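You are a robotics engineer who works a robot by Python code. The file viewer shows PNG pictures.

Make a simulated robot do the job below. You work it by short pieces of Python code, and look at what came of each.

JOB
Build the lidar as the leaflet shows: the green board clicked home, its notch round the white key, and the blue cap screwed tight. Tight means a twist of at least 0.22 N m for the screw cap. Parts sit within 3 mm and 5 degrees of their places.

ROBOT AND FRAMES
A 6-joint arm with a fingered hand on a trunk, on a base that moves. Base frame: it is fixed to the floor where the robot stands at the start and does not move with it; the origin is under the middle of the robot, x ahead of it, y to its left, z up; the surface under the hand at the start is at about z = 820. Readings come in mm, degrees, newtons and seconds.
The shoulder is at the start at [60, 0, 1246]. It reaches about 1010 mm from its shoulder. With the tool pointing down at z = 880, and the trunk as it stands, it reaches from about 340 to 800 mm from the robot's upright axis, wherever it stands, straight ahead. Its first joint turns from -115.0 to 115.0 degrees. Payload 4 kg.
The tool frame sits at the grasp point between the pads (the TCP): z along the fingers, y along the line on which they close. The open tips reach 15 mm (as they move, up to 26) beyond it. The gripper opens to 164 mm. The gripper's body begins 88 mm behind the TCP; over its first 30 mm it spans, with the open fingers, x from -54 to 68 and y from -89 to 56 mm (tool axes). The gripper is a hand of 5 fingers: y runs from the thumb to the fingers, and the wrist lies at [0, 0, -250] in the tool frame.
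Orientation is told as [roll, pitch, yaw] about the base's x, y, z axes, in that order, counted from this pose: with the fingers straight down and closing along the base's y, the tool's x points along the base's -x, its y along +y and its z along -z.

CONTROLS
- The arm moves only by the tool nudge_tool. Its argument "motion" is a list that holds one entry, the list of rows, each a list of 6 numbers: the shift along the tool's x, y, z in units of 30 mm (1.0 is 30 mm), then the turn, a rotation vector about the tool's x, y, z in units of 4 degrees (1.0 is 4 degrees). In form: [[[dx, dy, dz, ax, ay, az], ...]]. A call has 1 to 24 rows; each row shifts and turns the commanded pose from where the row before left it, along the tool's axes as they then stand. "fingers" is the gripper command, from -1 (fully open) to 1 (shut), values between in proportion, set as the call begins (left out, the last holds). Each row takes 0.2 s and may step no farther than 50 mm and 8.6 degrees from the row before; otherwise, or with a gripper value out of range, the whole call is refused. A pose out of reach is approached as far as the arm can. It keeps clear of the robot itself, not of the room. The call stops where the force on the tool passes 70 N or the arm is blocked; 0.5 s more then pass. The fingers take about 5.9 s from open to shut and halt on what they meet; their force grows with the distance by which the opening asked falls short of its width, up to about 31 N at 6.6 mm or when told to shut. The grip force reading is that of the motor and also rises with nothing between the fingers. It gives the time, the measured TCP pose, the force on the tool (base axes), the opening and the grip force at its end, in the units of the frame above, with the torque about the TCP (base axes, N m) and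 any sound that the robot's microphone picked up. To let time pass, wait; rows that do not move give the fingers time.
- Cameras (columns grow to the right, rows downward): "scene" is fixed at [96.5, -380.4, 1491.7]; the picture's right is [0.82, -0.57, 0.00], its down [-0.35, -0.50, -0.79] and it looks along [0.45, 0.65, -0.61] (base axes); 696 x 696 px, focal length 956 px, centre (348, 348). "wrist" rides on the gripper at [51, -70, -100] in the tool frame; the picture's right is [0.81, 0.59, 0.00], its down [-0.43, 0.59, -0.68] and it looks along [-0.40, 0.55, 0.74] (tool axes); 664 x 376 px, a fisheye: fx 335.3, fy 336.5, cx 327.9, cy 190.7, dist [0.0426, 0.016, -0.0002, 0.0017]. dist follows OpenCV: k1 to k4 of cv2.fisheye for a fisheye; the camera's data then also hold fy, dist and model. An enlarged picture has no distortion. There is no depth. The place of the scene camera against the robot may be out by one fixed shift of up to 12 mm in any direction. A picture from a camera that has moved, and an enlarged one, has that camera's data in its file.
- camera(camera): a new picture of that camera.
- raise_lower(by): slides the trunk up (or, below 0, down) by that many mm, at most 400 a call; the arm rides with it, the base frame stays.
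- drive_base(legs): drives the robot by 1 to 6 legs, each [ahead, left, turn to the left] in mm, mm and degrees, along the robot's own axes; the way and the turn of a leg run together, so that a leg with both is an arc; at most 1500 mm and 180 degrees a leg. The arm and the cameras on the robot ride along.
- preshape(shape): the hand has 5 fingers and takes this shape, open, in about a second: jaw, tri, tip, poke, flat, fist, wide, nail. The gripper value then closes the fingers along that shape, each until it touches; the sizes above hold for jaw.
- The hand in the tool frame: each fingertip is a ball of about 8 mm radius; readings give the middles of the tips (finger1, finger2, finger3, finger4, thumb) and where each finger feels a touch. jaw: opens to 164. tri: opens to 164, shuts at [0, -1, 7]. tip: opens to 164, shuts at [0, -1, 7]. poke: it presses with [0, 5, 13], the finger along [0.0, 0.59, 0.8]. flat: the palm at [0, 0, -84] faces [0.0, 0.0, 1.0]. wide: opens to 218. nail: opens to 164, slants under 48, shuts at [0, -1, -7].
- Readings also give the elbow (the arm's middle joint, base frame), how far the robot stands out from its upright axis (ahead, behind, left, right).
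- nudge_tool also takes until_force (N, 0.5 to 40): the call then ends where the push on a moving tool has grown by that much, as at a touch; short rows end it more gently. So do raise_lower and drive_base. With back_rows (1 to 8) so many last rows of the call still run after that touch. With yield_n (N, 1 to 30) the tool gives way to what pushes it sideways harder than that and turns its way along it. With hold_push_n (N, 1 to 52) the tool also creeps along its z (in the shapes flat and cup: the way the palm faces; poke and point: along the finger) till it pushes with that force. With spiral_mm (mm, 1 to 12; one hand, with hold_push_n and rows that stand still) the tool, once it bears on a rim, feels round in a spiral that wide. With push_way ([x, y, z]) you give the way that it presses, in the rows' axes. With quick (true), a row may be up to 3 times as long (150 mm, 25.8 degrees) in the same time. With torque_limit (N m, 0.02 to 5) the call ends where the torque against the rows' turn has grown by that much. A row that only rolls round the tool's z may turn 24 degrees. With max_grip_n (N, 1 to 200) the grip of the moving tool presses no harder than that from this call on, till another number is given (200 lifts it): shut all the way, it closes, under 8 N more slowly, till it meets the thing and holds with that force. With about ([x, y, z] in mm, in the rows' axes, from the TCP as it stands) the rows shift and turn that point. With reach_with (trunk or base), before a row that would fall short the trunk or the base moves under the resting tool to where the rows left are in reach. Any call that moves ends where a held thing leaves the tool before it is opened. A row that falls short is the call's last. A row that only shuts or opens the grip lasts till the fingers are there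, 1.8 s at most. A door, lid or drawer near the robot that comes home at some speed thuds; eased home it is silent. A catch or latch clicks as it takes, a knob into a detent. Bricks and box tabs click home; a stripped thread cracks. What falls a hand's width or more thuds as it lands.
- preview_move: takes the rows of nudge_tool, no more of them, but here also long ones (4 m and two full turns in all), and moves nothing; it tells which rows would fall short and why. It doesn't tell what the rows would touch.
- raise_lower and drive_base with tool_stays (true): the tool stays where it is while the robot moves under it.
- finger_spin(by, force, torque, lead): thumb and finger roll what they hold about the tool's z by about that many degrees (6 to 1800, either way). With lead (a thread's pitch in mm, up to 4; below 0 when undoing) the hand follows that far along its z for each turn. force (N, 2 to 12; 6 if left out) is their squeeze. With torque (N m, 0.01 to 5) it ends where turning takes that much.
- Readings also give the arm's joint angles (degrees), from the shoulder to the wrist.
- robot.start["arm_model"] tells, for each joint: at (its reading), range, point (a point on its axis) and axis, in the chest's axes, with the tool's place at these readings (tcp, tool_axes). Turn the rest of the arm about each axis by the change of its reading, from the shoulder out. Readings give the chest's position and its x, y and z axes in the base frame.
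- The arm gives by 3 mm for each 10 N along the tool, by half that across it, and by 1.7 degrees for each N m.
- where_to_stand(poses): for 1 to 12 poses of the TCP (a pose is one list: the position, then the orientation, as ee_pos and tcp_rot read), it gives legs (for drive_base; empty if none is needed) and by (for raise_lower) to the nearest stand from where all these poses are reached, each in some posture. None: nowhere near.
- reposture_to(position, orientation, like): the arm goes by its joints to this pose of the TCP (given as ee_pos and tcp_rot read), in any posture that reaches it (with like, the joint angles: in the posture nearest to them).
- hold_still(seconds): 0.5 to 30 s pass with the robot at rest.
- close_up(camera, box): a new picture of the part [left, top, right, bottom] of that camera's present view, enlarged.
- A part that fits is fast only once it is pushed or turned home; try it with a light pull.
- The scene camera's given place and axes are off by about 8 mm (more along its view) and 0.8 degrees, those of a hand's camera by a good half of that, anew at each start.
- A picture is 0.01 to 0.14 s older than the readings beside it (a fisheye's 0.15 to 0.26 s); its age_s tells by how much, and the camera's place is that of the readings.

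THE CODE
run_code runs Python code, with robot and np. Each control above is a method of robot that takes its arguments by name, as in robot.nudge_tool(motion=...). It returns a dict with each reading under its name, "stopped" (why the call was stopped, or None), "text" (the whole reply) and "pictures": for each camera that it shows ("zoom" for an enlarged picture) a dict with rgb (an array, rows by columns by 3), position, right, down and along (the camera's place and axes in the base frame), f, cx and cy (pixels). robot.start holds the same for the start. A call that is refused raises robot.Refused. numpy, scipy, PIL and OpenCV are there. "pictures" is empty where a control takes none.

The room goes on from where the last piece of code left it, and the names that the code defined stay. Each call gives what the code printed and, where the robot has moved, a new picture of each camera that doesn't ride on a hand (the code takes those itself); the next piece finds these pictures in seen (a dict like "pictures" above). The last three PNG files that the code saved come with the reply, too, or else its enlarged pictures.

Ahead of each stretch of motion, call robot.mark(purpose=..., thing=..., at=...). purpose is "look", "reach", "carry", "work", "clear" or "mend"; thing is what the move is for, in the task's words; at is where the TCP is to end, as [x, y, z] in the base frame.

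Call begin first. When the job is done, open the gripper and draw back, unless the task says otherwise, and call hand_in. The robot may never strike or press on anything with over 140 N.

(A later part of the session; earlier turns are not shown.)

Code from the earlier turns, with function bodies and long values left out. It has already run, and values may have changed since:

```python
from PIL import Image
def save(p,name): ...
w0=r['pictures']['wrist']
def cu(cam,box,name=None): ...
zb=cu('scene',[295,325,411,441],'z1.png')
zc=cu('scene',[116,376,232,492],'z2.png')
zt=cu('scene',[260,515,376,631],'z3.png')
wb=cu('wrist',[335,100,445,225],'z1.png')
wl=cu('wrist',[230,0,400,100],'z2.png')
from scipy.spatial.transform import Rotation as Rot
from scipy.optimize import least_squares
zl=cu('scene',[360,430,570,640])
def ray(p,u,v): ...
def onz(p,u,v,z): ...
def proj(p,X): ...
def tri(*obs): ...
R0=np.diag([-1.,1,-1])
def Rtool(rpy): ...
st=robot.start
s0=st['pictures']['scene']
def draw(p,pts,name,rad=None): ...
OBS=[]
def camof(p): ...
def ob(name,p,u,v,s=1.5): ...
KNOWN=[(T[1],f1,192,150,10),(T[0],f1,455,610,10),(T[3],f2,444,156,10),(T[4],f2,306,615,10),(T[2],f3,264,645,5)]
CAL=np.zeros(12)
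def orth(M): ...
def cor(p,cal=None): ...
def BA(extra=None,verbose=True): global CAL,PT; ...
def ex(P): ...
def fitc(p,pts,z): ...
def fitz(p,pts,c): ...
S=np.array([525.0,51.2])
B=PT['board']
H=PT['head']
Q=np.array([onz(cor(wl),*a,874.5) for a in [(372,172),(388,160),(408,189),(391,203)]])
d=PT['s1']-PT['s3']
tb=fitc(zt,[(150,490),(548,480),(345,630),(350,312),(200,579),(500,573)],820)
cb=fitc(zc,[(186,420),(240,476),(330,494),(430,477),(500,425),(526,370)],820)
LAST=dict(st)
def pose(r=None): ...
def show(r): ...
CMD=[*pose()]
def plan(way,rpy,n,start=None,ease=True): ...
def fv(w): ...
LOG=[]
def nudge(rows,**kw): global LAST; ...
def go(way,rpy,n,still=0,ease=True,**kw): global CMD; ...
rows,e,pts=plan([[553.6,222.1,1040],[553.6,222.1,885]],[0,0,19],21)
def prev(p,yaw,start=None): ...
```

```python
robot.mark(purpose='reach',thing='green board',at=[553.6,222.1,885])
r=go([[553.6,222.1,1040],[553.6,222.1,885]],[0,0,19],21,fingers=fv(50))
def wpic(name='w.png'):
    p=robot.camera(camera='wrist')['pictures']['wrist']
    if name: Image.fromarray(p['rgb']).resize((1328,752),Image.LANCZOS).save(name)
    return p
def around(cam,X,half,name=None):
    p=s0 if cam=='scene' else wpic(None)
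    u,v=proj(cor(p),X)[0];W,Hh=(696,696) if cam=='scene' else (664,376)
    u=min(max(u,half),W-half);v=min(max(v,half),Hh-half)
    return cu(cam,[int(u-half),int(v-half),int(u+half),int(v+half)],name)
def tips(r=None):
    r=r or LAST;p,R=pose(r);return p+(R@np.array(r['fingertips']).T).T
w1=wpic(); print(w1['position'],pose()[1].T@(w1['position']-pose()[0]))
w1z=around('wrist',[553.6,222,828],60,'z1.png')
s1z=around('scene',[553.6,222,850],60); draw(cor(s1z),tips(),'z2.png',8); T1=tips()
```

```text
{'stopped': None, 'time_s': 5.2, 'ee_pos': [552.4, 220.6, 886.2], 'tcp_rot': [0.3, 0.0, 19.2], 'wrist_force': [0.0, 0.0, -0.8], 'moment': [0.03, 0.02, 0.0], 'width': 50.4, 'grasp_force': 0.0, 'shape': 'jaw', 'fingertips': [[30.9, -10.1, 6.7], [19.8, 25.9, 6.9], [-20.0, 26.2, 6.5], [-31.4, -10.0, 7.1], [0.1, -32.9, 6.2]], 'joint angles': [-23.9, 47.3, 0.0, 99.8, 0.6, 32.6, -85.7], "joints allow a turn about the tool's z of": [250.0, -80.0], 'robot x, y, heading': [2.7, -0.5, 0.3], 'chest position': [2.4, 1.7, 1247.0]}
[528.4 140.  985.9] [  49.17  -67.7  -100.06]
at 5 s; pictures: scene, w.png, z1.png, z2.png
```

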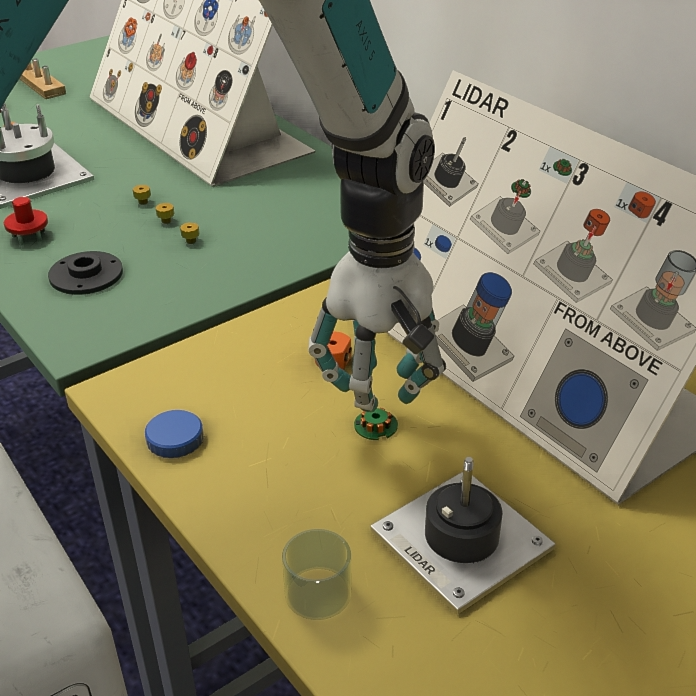

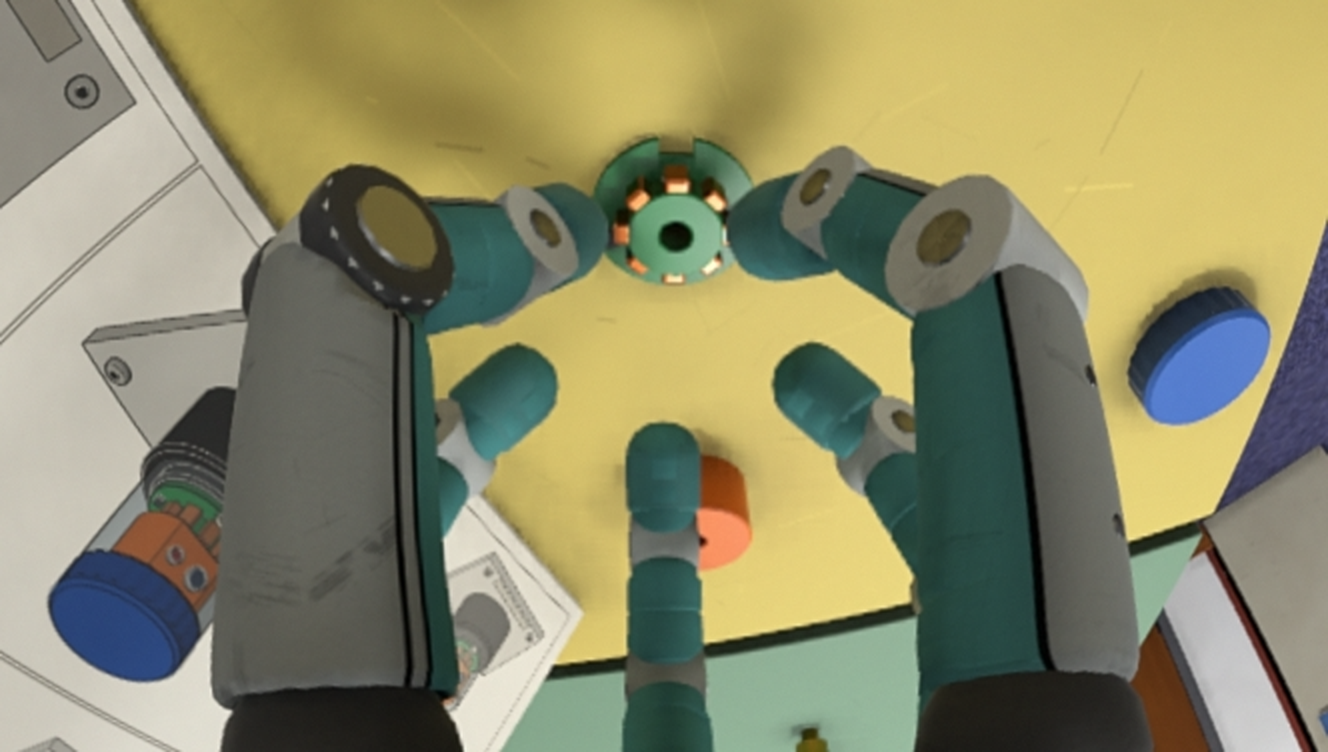

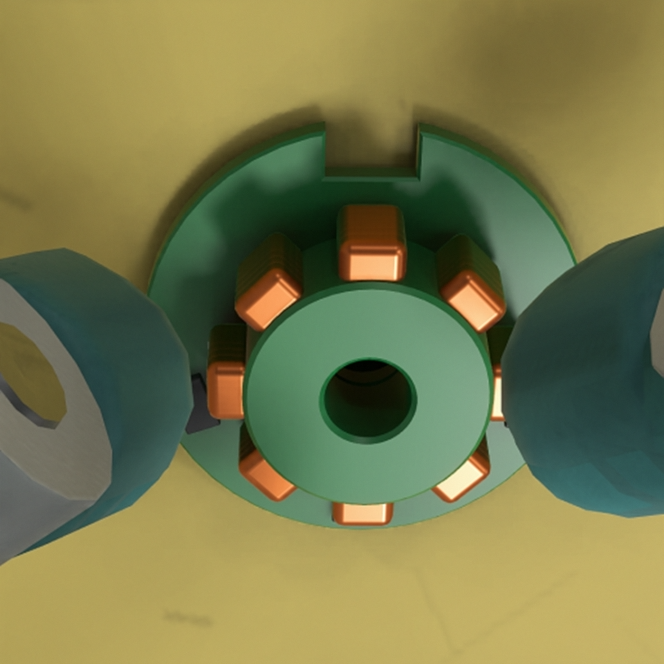

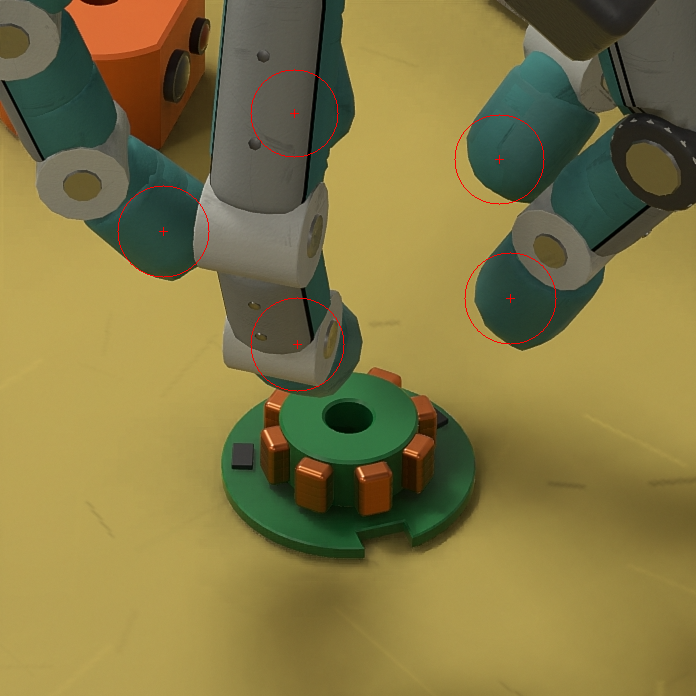

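```python
a=np.radians(36);el=np.radians(47.4)
WP=np.array([86*np.sin(a),-86*np.cos(a),-100.]);WR=np.array([np.cos(a),np.sin(a),0]);WA=np.array([-np.sin(a)*np.cos(el),np.cos(a)*np.cos(el),np.sin(el)]);WD=np.cross(WA,WR)
print(WP,WR,WD,WA)
def intool(p):
    q=dict(p);q['position']=WP;q['right']=WR;q['down']=WD;q['along']=WA;return q
def toolfromcam(p):
    M=orth(np.array([p['right'],p['down'],p['along']]).T);R=M@np.array([WR,WD,WA])
    return p['position']-R@WP,Rot.from_matrix(R@R0).as_euler('xyz',degrees=True)
print(toolfromcam(w0),toolfromcam(w1))
FT1=np.array(LAST['fingertips'])
wt=cu('wrist',[230,60,440,270]);draw(cor(intool(wt)),np.r_[FT1,[[0,0,7]]],'z1.png',8)
print(onz(cor(w1z),368,400,834.5))
wc=cu('wrist',[550,130,650,230],'z2.png')
zs=cu('scene',[345,150,565,370],'z3.png')
```

```text
[  50.55  -69.58 -100.  ] [0.81 0.59 0.  ] [-0.43  0.6  -0.68] [-0.4   0.55  0.74]
(array([ 513.63,   66.62, 1096.13]), array([-0.07, -0.02, -0.04])) (array([553.36, 222.89, 886.39]), array([ 0.3 , -0.13, 19.16]))
[551.12 224.72 834.5 ]
at 5 s; pictures: z1.png, z2.png, z3.png
```

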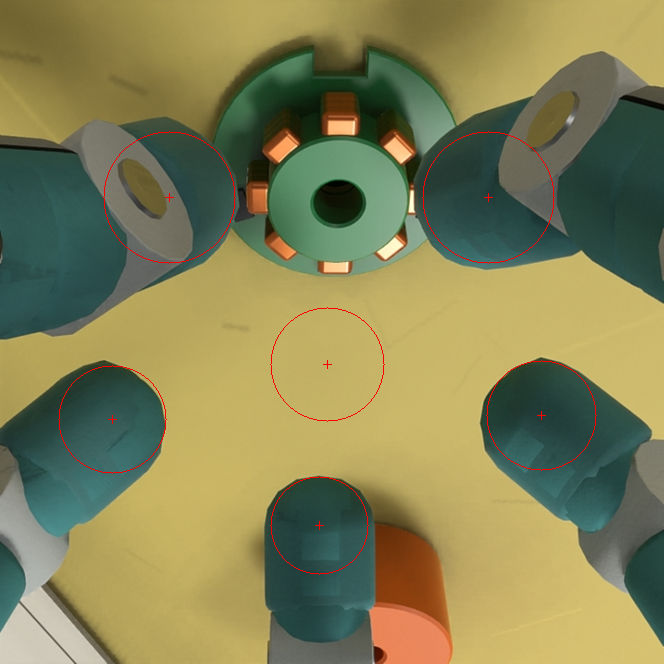

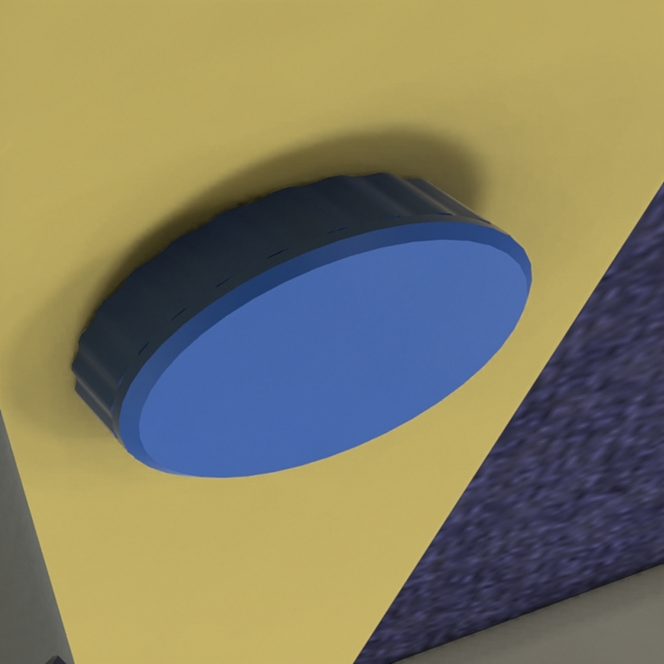

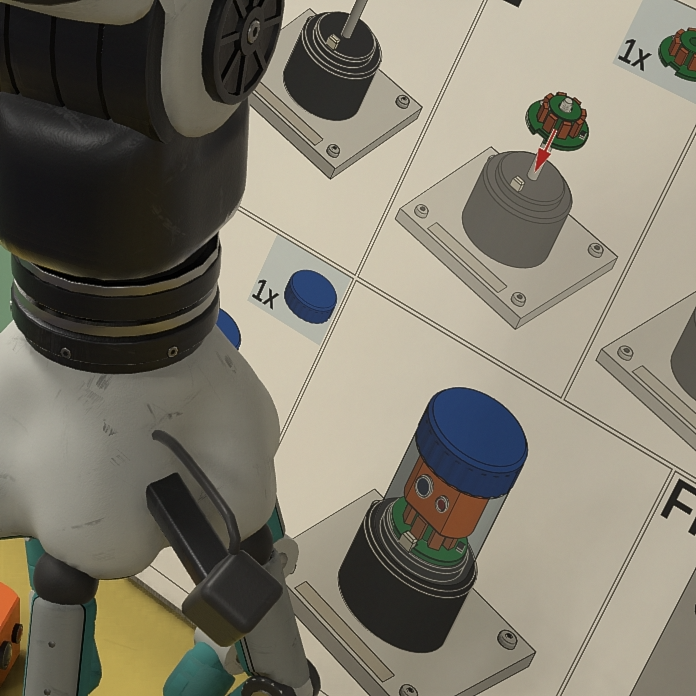

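```python
VO={}
def vkey(p): return tuple(np.round(p['position'],1))
def cor(p,cal=None,vo=None):
    cal=CAL if cal is None else cal; vo=VO if vo is None else vo
    if p.get('cor'): return p
    c=cal[:6] if camof(p)=='s' else cal[6:12]
    M=orth(np.array([p['right'],p['down'],p['along']]).T)
    d=vo.get(vkey(p),np.zeros(6))
    M=Rot.from_rotvec(np.radians(d[3:])).as_matrix()@M
    q=dict(p); q['position']=np.array(p['position'])+M@c[:3]+d[:3]
    M2=M@Rot.from_rotvec(np.radians(c[3:])).as_matrix()
    q['right'],q['down'],q['along']=M2.T; q['cor']=True
    return q
def BA(extra=None,verbose=True):
    global CAL,PT,VO
    names=sorted({o[0] for o in OBS}); views=sorted({vkey(o[1]) for o in OBS if camof(o[1])=='w'})
    X0=[]
    for n in names:
        oo=[(cor(o[1]),o[2],o[3]) for o in OBS if o[0]==n]
        X0.append(PT[n] if n in PT else tri(*oo)[0] if len(oo)>1 else onz(*oo[0],825))
    N=12+3*len(names)
    def res(x):
        cal=x[:12];P=dict(zip(names,x[12:N].reshape(-1,3)));vo=dict(zip(views,x[N:].reshape(-1,6)));r=[]
        r+=list(cal[:3]/[8,8,11])+list(cal[3:6]/0.55)+list(cal[6:9]/[2.5,2.5,4])+list(cal[9:12]/0.3)
        for d in vo.values(): r+=list(d/[.7,.7,.7,.08,.08,.08])
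        for n,p,u,v,s in OBS: r+=list((proj(cor(p,cal,vo),P[n])[0]-[u,v])/s)
        for X,p,u,v,s in KNOWN: r+=list((proj(cor(p,cal,vo),X)[0]-[u,v])/s)
        if extra: r+=list(extra(P))
        return np.array(r)
    sol=least_squares(res,np.r_[CAL,np.ravel(X0),np.ravel([VO.get(v,np.zeros(6)) for v in views])])
    CAL=sol.x[:12];PT=dict(zip(names,sol.x[12:N].reshape(-1,3)));VO=dict(zip(views,sol.x[N:].reshape(-1,6)))
    sd=np.sqrt(np.diag(np.linalg.pinv(sol.jac.T@sol.jac)))
    if verbose:
        print('cal',CAL,'sd',sd[:12],'cost',sol.cost,len(sol.fun)); print([(np.array(k),v) for k,v in VO.items()])
        for i,n in enumerate(names): print(n,PT[n],sd[12+3*i:15+3*i])
    return sol
ang=np.radians([-18,54,126,198,270]); FTn=np.c_[32.9*np.cos(ang),32.9*np.sin(ang),np.full(5,6.7)]
FTa=(FTn+FT1)/2
for X,uv in zip(FTa,[(488,197),(541,418),(320,530),(107,420),(163,192)]): KNOWN.append((X,intool(wt),*uv,5))
Tb=np.array([553.2,221.9,886.])+(pose()[1]@FTa.T).T
for i,uv in((1,(163,230)),(3,(514,153)),(4,(523,298))): KNOWN.append((Tb[i],s1z,*uv,8))
ob('board',w1z,368,400,2); ob('scr',w1z,188,618,6)
cc=fitc(wc,[(139,430),(220,478),(400,429),(528,290),(460,240),(300,277),(200,340)],836);print(cc)
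ob('cap',wc,*proj(cor(wc),np.r_[cc[0],836])[0],3); ob('cap',zc,*proj(cor(zc),[373.05,324.99,835.9])[0],2)
def ex2(P): return ex(P)+[(P['cap'][2]-P['scr'][2]-16)/0.5]
sol=BA(ex2)
```

```text
(array([371.21, 327.29]), np.float64(26.87), 0.25)
cal [ 9.1  -3.18 10.82  0.32 -0.54  0.27 -2.96 -1.78  1.03  0.09  0.25  0.07] sd [2.44 2.27 3.76 0.15 0.16 0.19 0.5  0.54 1.16 0.18 0.17 0.21] cost 8.946154355113197 128
[(array([ 463. ,   -2.8, 1196.2]), array([-0.11,  0.06,  0.12,  0.02,  0.02,  0.02])), (array([528.4, 140. , 985.9]), array([ 0.84, -0.64, -0.06, -0.02, -0.02, -0.03]))]
board [551.59 223.79 834.96] [0.88 1.35 1.8 ]
c1 [463.09 109.76 826.98] [1.03 1.42 2.44]
c2 [585.77  -3.42 826.99] [1.62 1.1  2.44]
cap [371.6  326.67 836.45] [1.06 1.62 1.59]
chip [536.2  234.21 826.27] [1.06 1.65 2.08]
head [577.8  341.47 846.58] [1.53 2.62 2.53]
key [502.62  51.15 874.9 ] [1.12 1.16 2.42]
s1 [474.33  97.9  832.28] [0.88 1.14 2.09]
s2 [573.51   7.01 832.28] [1.33 0.96 2.09]
s3 [569.29 102.13 832.28] [1.2  1.16 2.09]
s4 [478.57   2.77 832.28] [1.06 0.97 2.09]
scr [582.21 254.15 820.5 ] [1.12 1.45 1.66]
scr2 [509.   239.84 820.5 ] [1.   1.4  1.66]
scr3 [553.53 268.66 820.5 ] [1.13 1.54 1.66]
scr4 [532.63 325.86 820.5 ] [1.17 1.78 1.66]
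shaft [523.75  52.49 922.6 ] [0.95 0.94 1.73]
at 5 s; pictures: none, as the robot has not moved
```

```python
robot.mark(purpose='reach',thing='green board',at=[551.5,223.8,839])
r=go([[551.5,223.8,865],[551.5,223.8,839]],[0,0,18.6],8,fingers=fv(44))
w2=wpic(); print(toolfromcam(w2))
w2z=cu('wrist',[262,110,402,250],'z1.png'); FT2=np.array(LAST['fingertips'])
s2z=around('scene',[551.6,223.8,835],58); draw(cor(s2z),tips(),'z2.png',8); T2=tips()
```

```text
{'stopped': None, 'time_s': 7.3, 'ee_pos': [551.8, 223.7, 838.2], 'tcp_rot': [0.2, -0.1, 18.7], 'wrist_force': [0.3, 0.0, 0.7], 'moment': [0.0, -0.05, 0.04], 'width': 44.7, 'grasp_force': 0.0, 'shape': 'jaw', 'fingertips': [[27.7, -9.2, 5.8], [17.6, 24.0, 7.2], [-18.7, 24.2, 6.1], [-28.2, -8.9, 5.8], [0.1, -30.2, 6.5]], 'joint angles': [-24.3, 53.3, 0.0, 97.6, 0.5, 28.9, -84.9], "joints allow a turn about the tool's z of": [250.0, -80.0], 'robot x, y, heading': [2.7, -0.5, 0.3], 'chest position': [2.5, 1.7, 1247.0]}
(array([550.33, 224.89, 840.1 ]), array([ 0.21, -0.06, 18.72]))
at 7 s; pictures: scene, w.png, z1.png, z2.png
```

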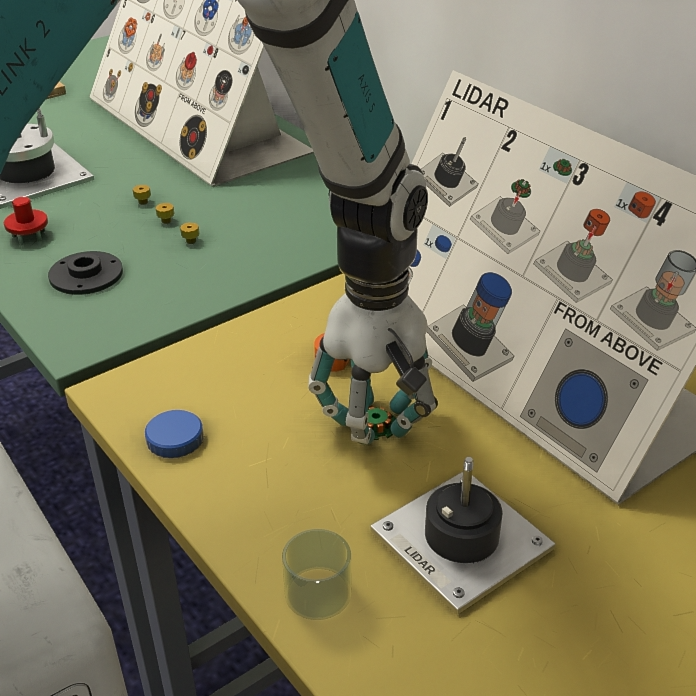

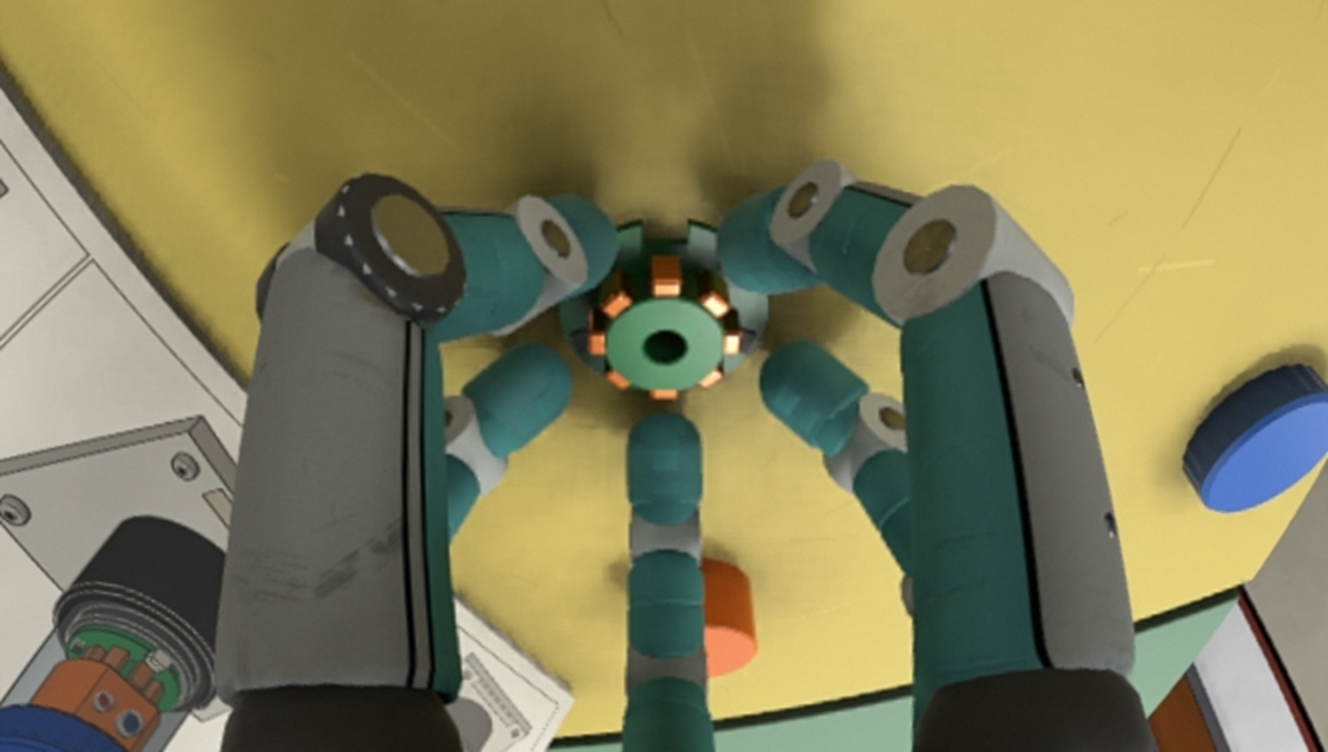

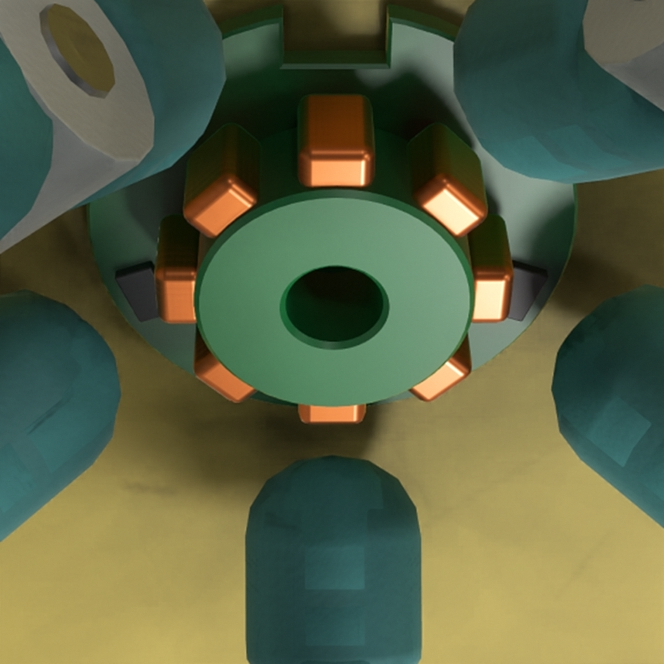

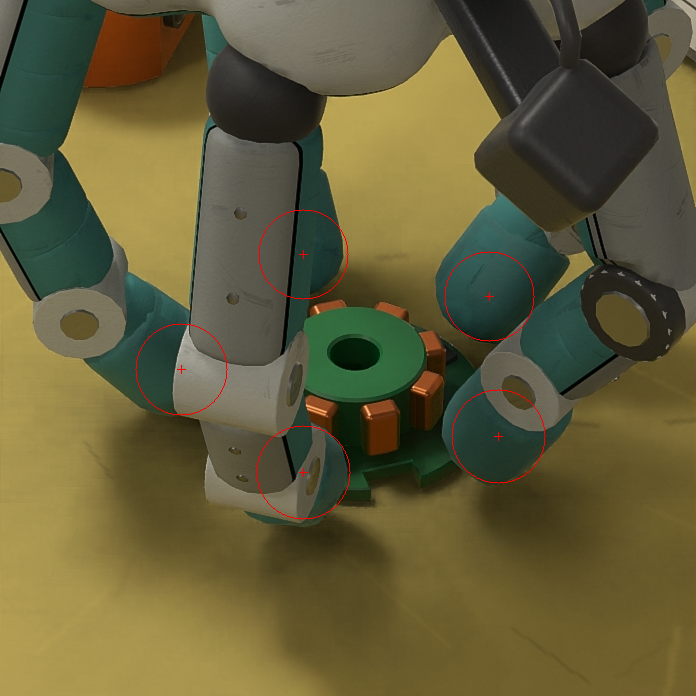

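```python
def fitr(p,pts,r,z0):
    def f(z):
        Q=np.array([onz(cor(p),u,v,z[0])[:2] for u,v in pts])
        A=np.c_[2*Q,np.ones(len(Q))];s=np.linalg.lstsq(A,(Q**2).sum(1),rcond=None)[0]
        return [np.sqrt(s[2]+s[0]**2+s[1]**2)-r]
    z=least_squares(f,[z0]).x[0];return round(z,2),fitc(p,pts,z)
for z in (2,3,4,5,6,7): print(z,onz(cor(intool(w2z)),334,307,z),fitc(intool(w2z),[(198,305),(469,302),(333,197),(333,405)],z))
print(fitc(w1z,[(247,398),(490,401),(368,289),(366,504)],835),fitc(zb,[(417,545),(557,546),(487,499),(487,591)],835))
ob('board',w2z,334,307,2)
for i,uv in((3,(484,292)),(4,(493,432))): KNOWN.append((T2[i]+[-0.5,0.4,0.9],s2z,*uv,7))
sol=BA(ex2)
```

```text
2 [ 1.72 -3.27  2.  ] (array([ 1.67, -3.29]), np.float64(11.34), 0.03)
3 [ 1.25 -2.59  3.  ] (array([ 1.21, -2.61]), np.float64(11.45), 0.03)
4 [ 0.78 -1.9   4.  ] (array([ 0.74, -1.92]), np.float64(11.56), 0.03)
5 [ 0.31 -1.22  5.  ] (array([ 0.27, -1.24]), np.float64(11.67), 0.04)
6 [-0.15 -0.53  6.  ] (array([-0.2 , -0.55]), np.float64(11.79), 0.04)
7 [-0.62  0.15  7.  ] (array([-0.67,  0.13]), np.float64(11.9), 0.04)
(array([551.55, 224.01]), np.float64(11.89), 0.02) (array([551.76, 223.39]), np.float64(12.02), 0.03)
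cal [ 9.27 -3.34 10.94  0.31 -0.56  0.28 -3.11 -1.67  0.74  0.13  0.29  0.09] sd [2.32 2.15 3.58 0.14 0.15 0.19 0.47 0.51 1.13 0.17 0.16 0.21] cost 9.711462685180598 140
[(array([ 463. ,   -2.8, 1196.2]), array([-0.13,  0.03,  0.11,  0.02,  0.02,  0.02])), (array([524.8, 142.4, 939.8]), array([ 0.61, -0.07,  0.08, -0.  , -0.01, -0.01])), (array([528.4, 140. , 985.9]), array([ 0.49, -0.7 , -0.1 , -0.02, -0.01, -0.02]))]
board [551.07 223.26 835.58] [0.73 1.23 1.55]
c1 [462.73 109.41 827.52] [0.96 1.36 2.31]
c2 [585.29  -3.67 827.52] [1.55 1.02 2.31]
cap [371.34 326.13 837.  ] [0.94 1.53 1.4 ]
chip [535.73 233.67 826.88] [0.94 1.56 1.88]
head [577.25 340.75 847.2 ] [1.43 2.51 2.35]
key [502.28  50.86 875.36] [1.07 1.11 2.33]
s1 [473.97  97.56 832.82] [0.8  1.07 1.95]
s2 [573.05   6.74 832.81] [1.25 0.88 1.95]
s3 [568.82 101.78 832.82] [1.11 1.09 1.95]
s4 [478.21   2.5  832.81] [1.   0.89 1.95]
scr [581.66 253.59 821.07] [0.97 1.35 1.47]
scr2 [508.57 239.33 821.07] [0.88 1.32 1.47]
scr3 [553.04 268.11 821.07] [1.   1.46 1.47]
scr4 [532.15 325.26 821.07] [1.04 1.69 1.47]
shaft [523.44  52.22 922.97] [0.9  0.89 1.65]
at 7 s; pictures: none, as the robot has not moved
```

```python
robot.mark(purpose='reach',thing='green board',at=[551.7,223.0,836])
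r=go([[551.7,222.7,834]],[0,0,18.6],8,ease=False,fingers=fv(37),until_force=2,max_grip_n=14)
print(r['text'])
w3z=cu('wrist',[262,100,402,240],'z1.png');print(toolfromcam(w3z))
s3z=around('scene',[551.6,223.8,835],58,'z2.png')
```

```text
{'stopped': "stopped in row 8: the force on the tool changed by as much as was asked; the commanded pose now lies on the row's line, as far along as the tool got", 'time_s': 10.1, 'ee_pos': [551.9, 222.1, 835.6], 'tcp_rot': [0.2, -0.1, 18.7], 'wrist_force': [0.1, -0.3, 1.1], 'moment': [-0.04, -0.03, 0.0], 'width': 37.6, 'grasp_force': 0.0, 'shape': 'jaw', 'fingertips': [[24.4, -8.0, 6.4], [16.0, 22.0, 7.2], [-14.8, 21.8, 7.5], [-24.6, -8.4, 6.4], [-0.4, -26.3, 5.2]], 'touch': [[22.3, -6.9, 12.7], None, None, None, None], 'joint angles': [-24.2, 53.9, 0.0, 97.1, 0.5, 28.9, -85.0], "joints allow a turn about the tool's z of": [250.0, -80.0], 'robot x, y, heading': [2.7, -0.5, 0.3], 'chest position': [2.5, 1.7, 1247.0], 'stopped in row 8': "the force on the tool changed by as much as was asked; the commanded pose now lies on the row's line, as far along as the tool got"}
time_s: 10.1
ee_pos: [551.9, 222.1, 835.6]
tcp_rot: [0.2, -0.1, 18.7]
wrist_force: [0.1, -0.3, 1.1]
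moment: [-0.04, -0.03, 0.0]
width: 37.6
grasp_force: 0.0
shape: jaw
fingertips: [[24.4, -8.0, 6.4], [16.0, 22.0, 7.2], [-14.8, 21.8, 7.5], [-24.6, -8.4, 6.4], [-0.4, -26.3, 5.2]]
touch: [[22.3, -6.9, 12.7], -, -, -, -]
joint angles: [-24.2, 53.9, 0.0, 97.1, 0.5, 28.9, -85.0]
elbow: [341.8, 127.6, 1423.7]
joints allow a turn about the tool's z of: [250.0, -80.0]
trunk travel left (down, up): [-774.0, 216.0]
robot x, y, heading: [2.7, -0.5, 0.3]
stands out: [621.0, 308.0, 308.0, 308.0]
chest position: [2.5, 1.7, 1247.0]
chest axes: [[1.0, 0.0, -0.0017], [0.0, 1.0, -0.0018], [0.0017, 0.0018, 1.0]]
stopped in row 8: the force on the tool changed by as much as was asked; the commanded pose now lies on the row's line, as far along as the tool got
(array([552.06, 224.13, 837.23]), array([ 0.18, -0.02, 18.72]))
at 10 s; pictures: scene, z1.png, z2.png
```

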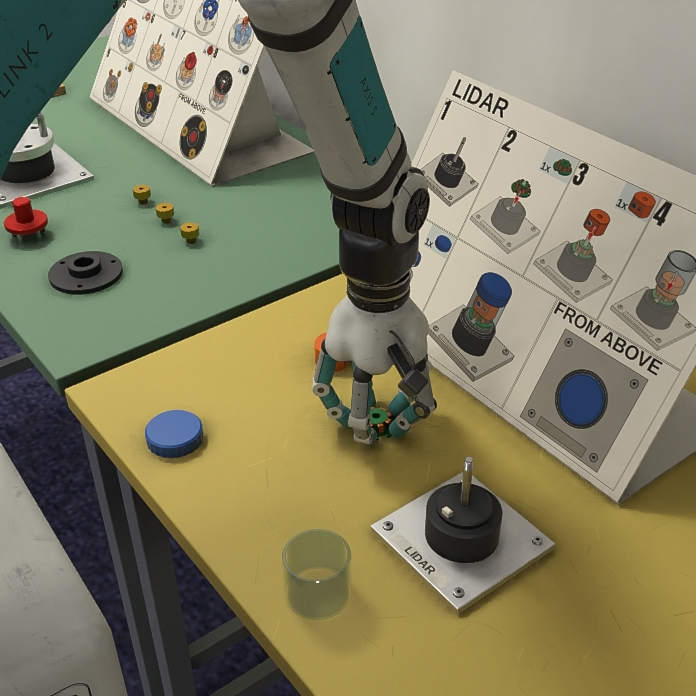

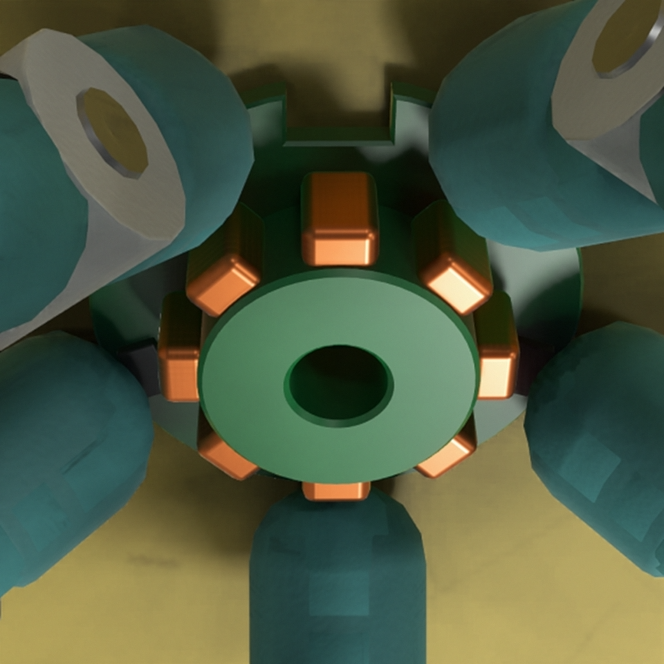

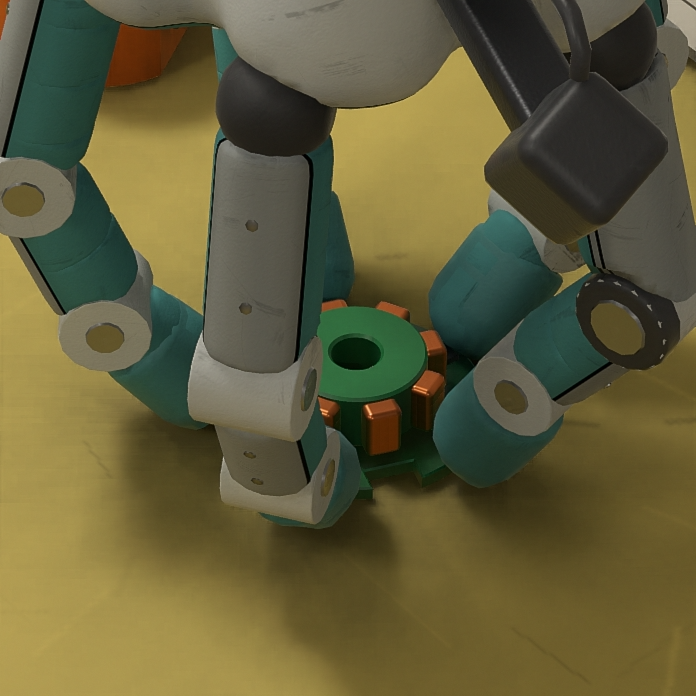

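```python
CMD=[np.array([551.7,223.0,836.0]),Rtool([0,0,18.6])]
robot.mark(purpose='reach',thing='green board',at=[551.7,223.0,836.8])
r=go([[551.7,223.0,836.8]],[0,0,18.6],1,still=4,ease=False,fingers=1,max_grip_n=16)
w4z=cu('wrist',[262,100,402,240],'z1.png');print(toolfromcam(w4z))
s4z=around('scene',[551.6,223.8,835],58,'z2.png')
```

```text
{'stopped': None, 'time_s': 11.8, 'ee_pos': [553.7, 223.3, 837.2], 'tcp_rot': [0.3, -0.2, 18.7], 'wrist_force': [0.1, 0.6, 3.6], 'mean force': [-0.2, 0.02, 3.46], 'moment': [0.1, 0.0, 0.01], 'width': 32.8, 'grasp_force': 16.4, 'shape': 'jaw', 'fingertips': [[24.8, -7.6, 5.7], [14.6, 20.0, 6.3], [-13.5, 18.9, 7.3], [-21.7, -8.8, 5.8], [0.2, -22.1, 5.1]], 'touch': [[24.3, -3.7, 15.2], [12.1, 19.5, 15.8], [-13.3, 18.1, 15.0], [-21.1, -6.2, 15.2], [-0.1, -19.4, 8.5]], 'joint angles': [-24.1, 53.7, 0.0, 97.2, 0.8, 28.8, -85.3], "joints allow a turn about the tool's z of": [250.0, -80.0], 'robot x, y, heading': [2.7, -0.5, 0.3], 'chest position': [2.2, 1.6, 1247.0]}
(array([553.09, 225.11, 838.29]), array([ 0.35, -0.3 , 18.62]))
at 12 s; pictures: scene, z1.png, z2.png
```

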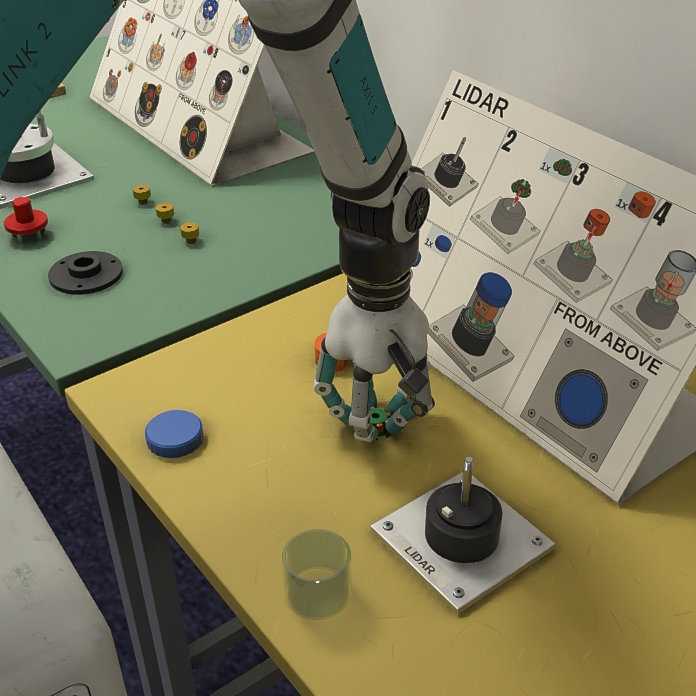

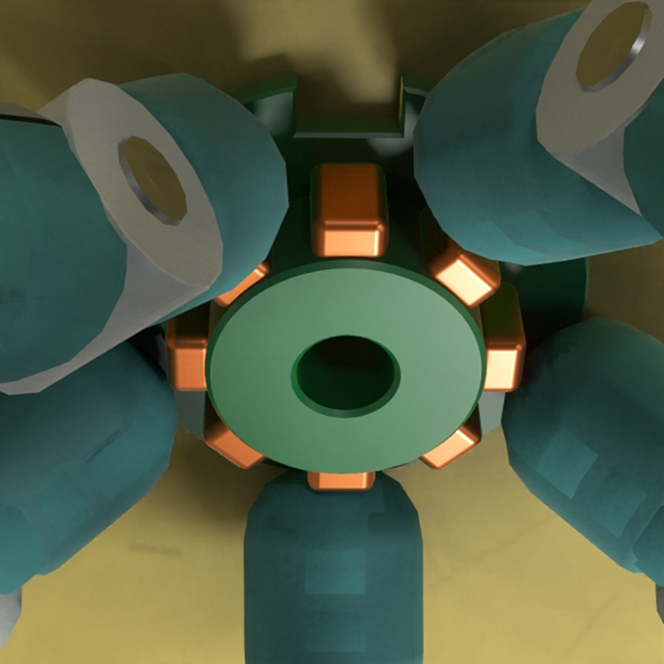

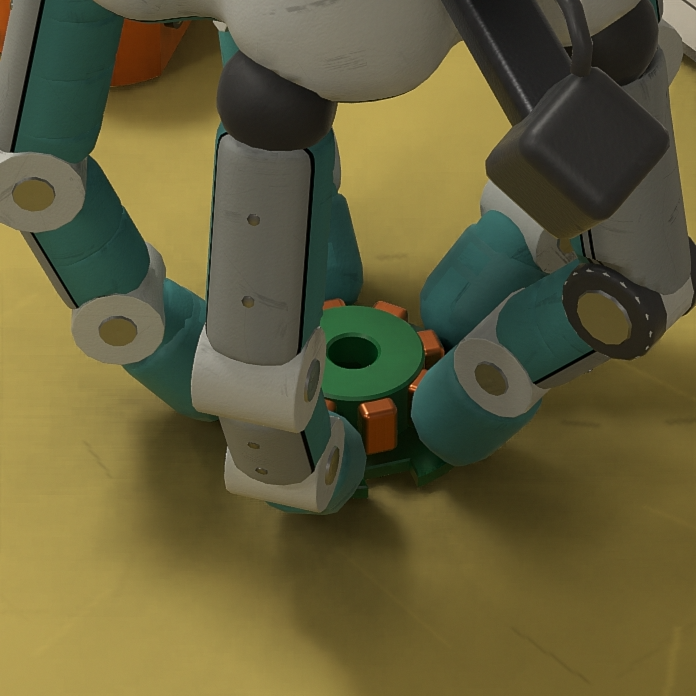

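```python
robot.mark(purpose='carry',thing='green board',at=[551.7,223.0,845])
r=go([[551.7,223.0,845]],[0,0,18.6],6)
w5z=cu('wrist',[262,100,402,240],'z1.png');print(toolfromcam(w5z))
s5z=around('scene',[551.6,223.8,835],58,'z2.png')
```

```text
{'stopped': None, 'time_s': 13.3, 'ee_pos': [551.9, 222.9, 845.5], 'tcp_rot': [0.2, -0.1, 18.7], 'wrist_force': [-0.1, -0.1, 0.4], 'moment': [0.04, 0.0, 0.0], 'width': 32.2, 'grasp_force': 16.5, 'shape': 'jaw', 'fingertips': [[24.8, -7.6, 5.7], [13.6, 20.4, 7.5], [-13.5, 18.9, 7.3], [-21.7, -8.8, 5.8], [0.2, -22.1, 5.1]], 'touch': [[24.2, -3.3, 14.4], [13.1, 19.5, 15.5], [-13.6, 18.4, 16.1], [-21.0, -6.0, 15.2], [-1.1, -18.5, 8.9]], 'joint angles': [-24.2, 52.6, 0.0, 97.9, 0.5, 29.4, -85.0], "joints allow a turn about the tool's z of": [250.0, -80.0], 'robot x, y, heading': [2.7, -0.5, 0.3], 'chest position': [2.6, 1.7, 1247.0]}
(array([550.6 , 223.39, 845.92]), array([ 0.23, -0.04, 18.64]))
at 13 s; pictures: scene, z1.png, z2.png
```

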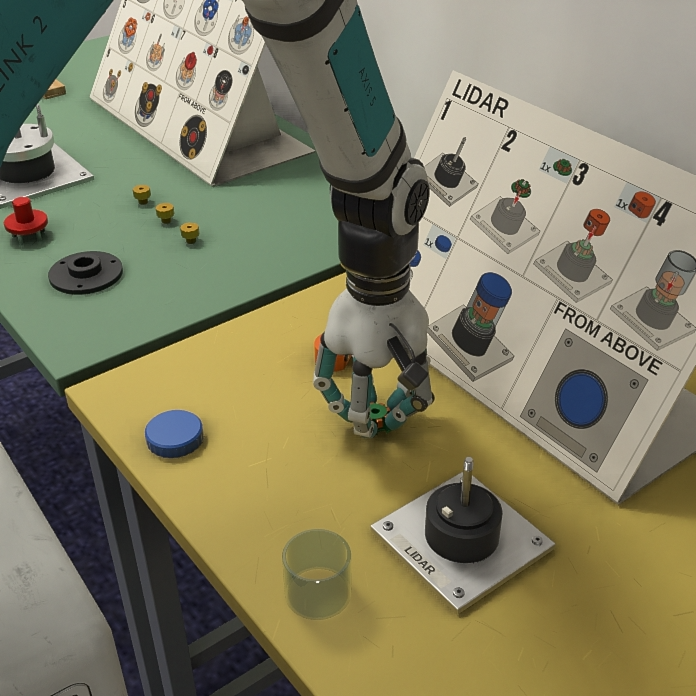

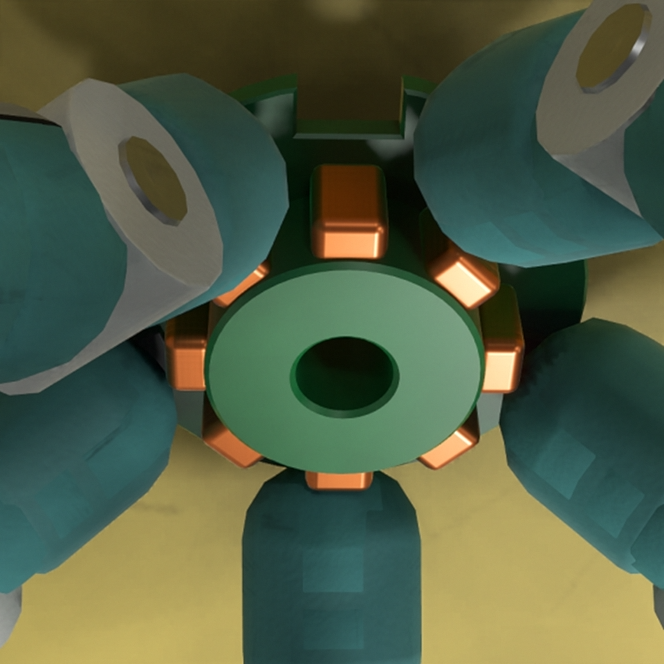

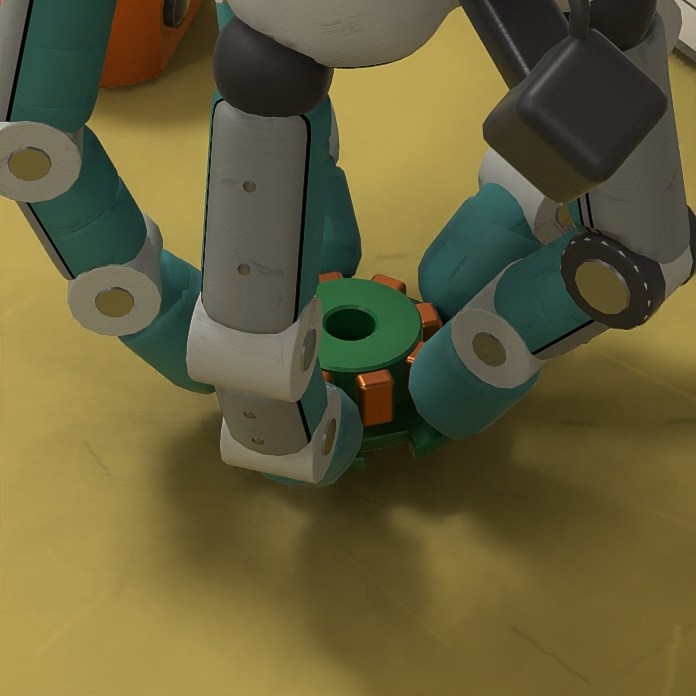

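```python
pw=intool(w5z)
print(fitr(pw,[(210,375),(480,374),(345,271),(344,472)],11.9,3))
hz=2.8
hb=onz(cor(pw),344.5,377,hz);print('hole in tool',hb)
Q=np.array([onz(cor(pw),*a,hz+11.5) for a in [(296,138),(404,138),(294,91),(406,91)]]);print(Q)
d=Q.mean(0)-hb;print('notch dir tool',np.degrees(np.arctan2(d[1],d[0])),np.degrees(np.arctan2(*(Q[1]-Q[0])[[1,0]]))-90)
SH=np.array([523.5,52.2,923.0])
yaw=-51.8
tp=SH-Rtool([0,0,yaw])@hb;tp[2]=952;print(tp)
robot.mark(purpose='carry',thing='green board',at=list(tp))
r=go([[551.7,223,975],[tp[0]+3,tp[1]+20,1000],tp],[0,0,yaw],18)
w6=wpic()
w6z=cu('wrist',[252,40,412,220],'z1.png');print(toolfromcam(w6z))
s6z=around('scene',[523.5,52.2,920],58,'z2.png')
```

```text
(np.float64(6.1), (array([-0.92,  2.18]), np.float64(11.9), 0.15))
hole in tool [ 0.62 -0.21  2.8 ]
[[  7.12 -16.21  14.3 ]
 [ 14.51 -10.83  14.3 ]
 [  9.64 -19.92  14.3 ]
 [ 17.13 -14.48  14.3 ]]
notch dir tool -52.84740382428923 -53.955864469609416
[524.05  51.84 952.  ]
{'stopped': 'stopped in row 7: the held thing left the tool; the commanded pose is now the measured one', 'time_s': 15.0, 'ee_pos': [548.4, 196.5, 924.7], 'tcp_rot': [0.2, -0.2, -5.4], 'wrist_force': [-0.2, -0.3, 0.4], 'moment': [0.0, -0.01, 0.0], 'width': 20.9, 'grasp_force': 0.2, 'shape': 'jaw', 'fingertips': [[18.4, -6.0, 6.1], [9.3, 13.2, 6.4], [-9.9, 13.2, 6.2], [-16.4, -6.1, 6.1], [0.1, -18.1, 6.3]], 'joint angles': [-21.8, 40.9, 0.0, 104.4, 0.2, 34.4, -63.0], "joints allow a turn about the tool's z of": [230.0, -110.0], 'robot x, y, heading': [2.7, -0.5, 0.3], 'chest position': [1.6, 1.0, 1245.0], 'stopped in row 7': 'the held thing left the tool; the commanded pose is now the measured one'}
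(array([548.97, 197.13, 926.2 ]), array([ 0.07, -0.13, -5.28]))
at 16 s; pictures: scene, w.png, z1.png, z2.png
```

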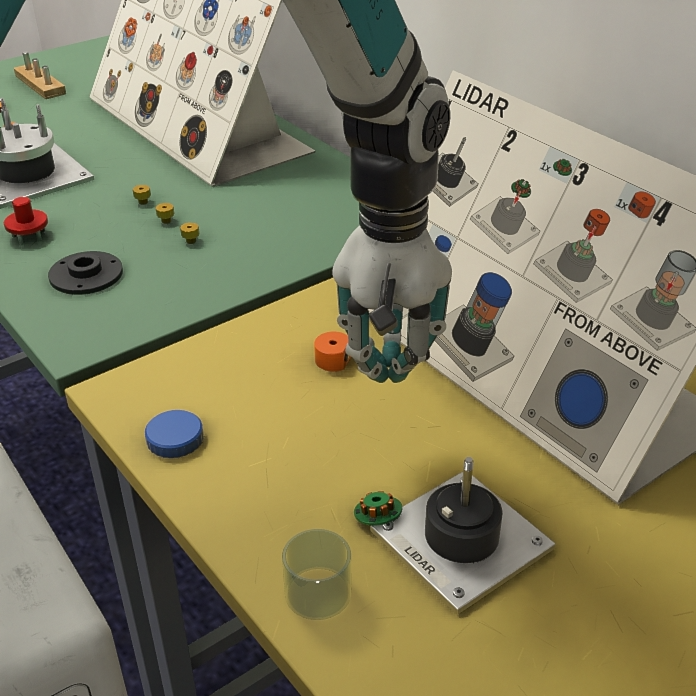

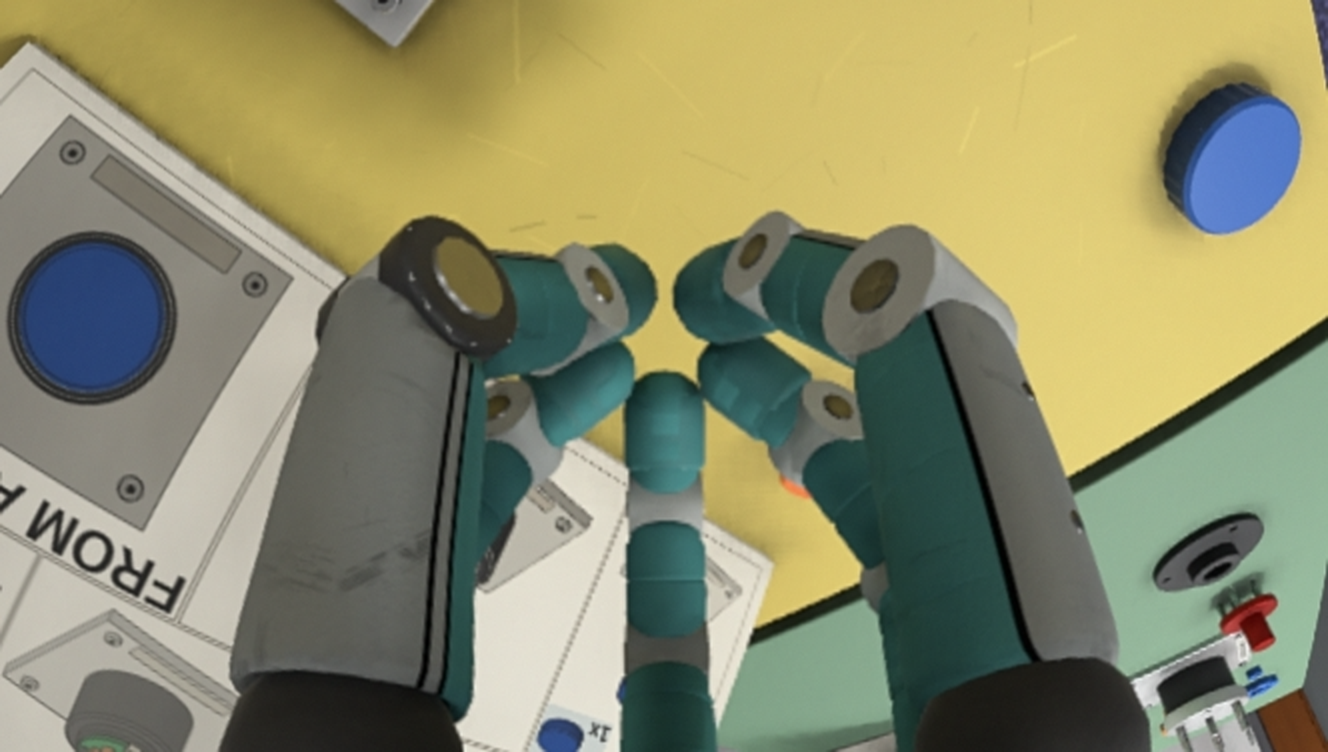

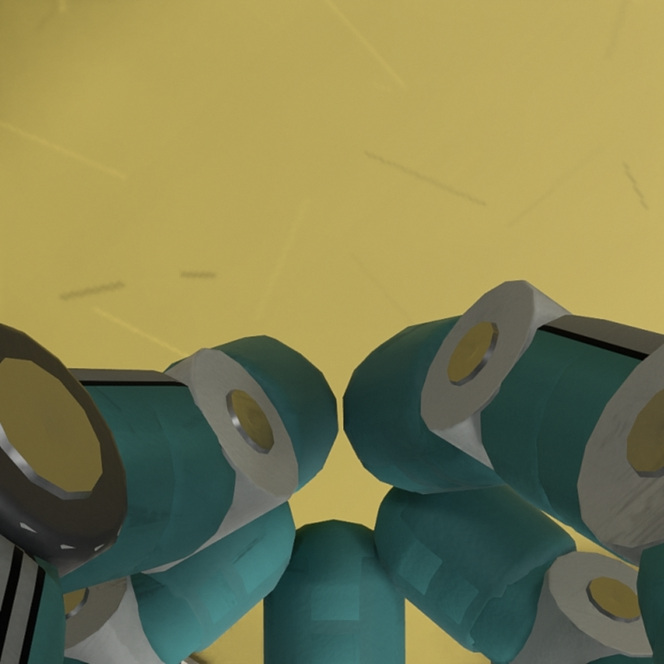

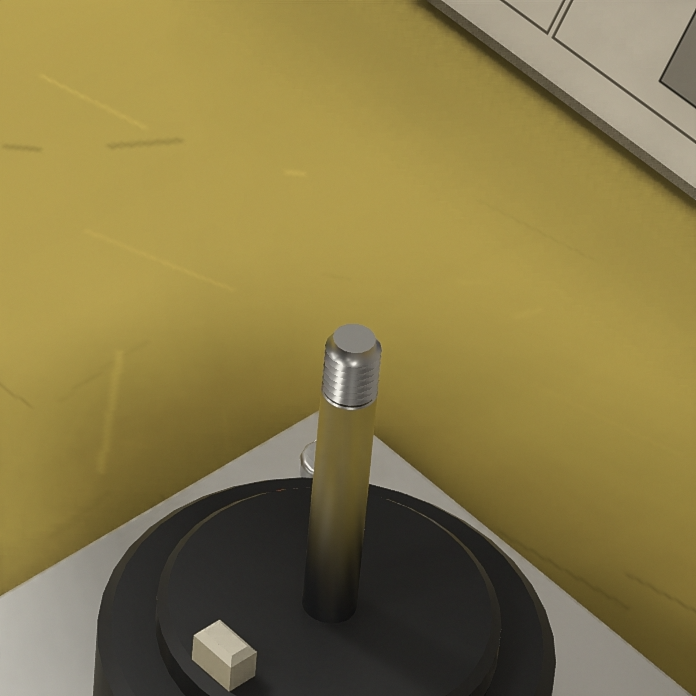

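```python
b1=cu('scene',[322,450,438,566],'z1.png')
b2=cu('scene',[348,480,408,540],'z2.png')
print(LAST['text'])
```

```text
time_s: 15.0
ee_pos: [548.4, 196.5, 924.7]
tcp_rot: [0.2, -0.2, -5.4]
wrist_force: [-0.2, -0.3, 0.4]
moment: [0.0, -0.01, 0.0]
width: 20.9
grasp_force: 0.2
shape: jaw
fingertips: [[18.4, -6.0, 6.1], [9.3, 13.2, 6.4], [-9.9, 13.2, 6.2], [-16.4, -6.1, 6.1], [0.1, -18.1, 6.3]]
joint angles: [-21.8, 40.9, 0.0, 104.4, 0.2, 34.4, -63.0]
elbow: [301.0, 96.8, 1487.1]
joints allow a turn about the tool's z of: [230.0, -110.0]
trunk travel left (down, up): [-774.0, 216.0]
robot x, y, heading: [2.7, -0.5, 0.3]
stands out: [608.0, 308.0, 308.0, 308.0]
chest position: [1.6, 1.0, 1245.0]
chest axes: [[1.0, 0.0, -0.0013], [0.0, 1.0, -0.0013], [0.0013, 0.0013, 1.0]]
stopped in row 7: the held thing left the tool; the commanded pose is now the measured one
at 16 s; pictures: z1.png, z2.png
```

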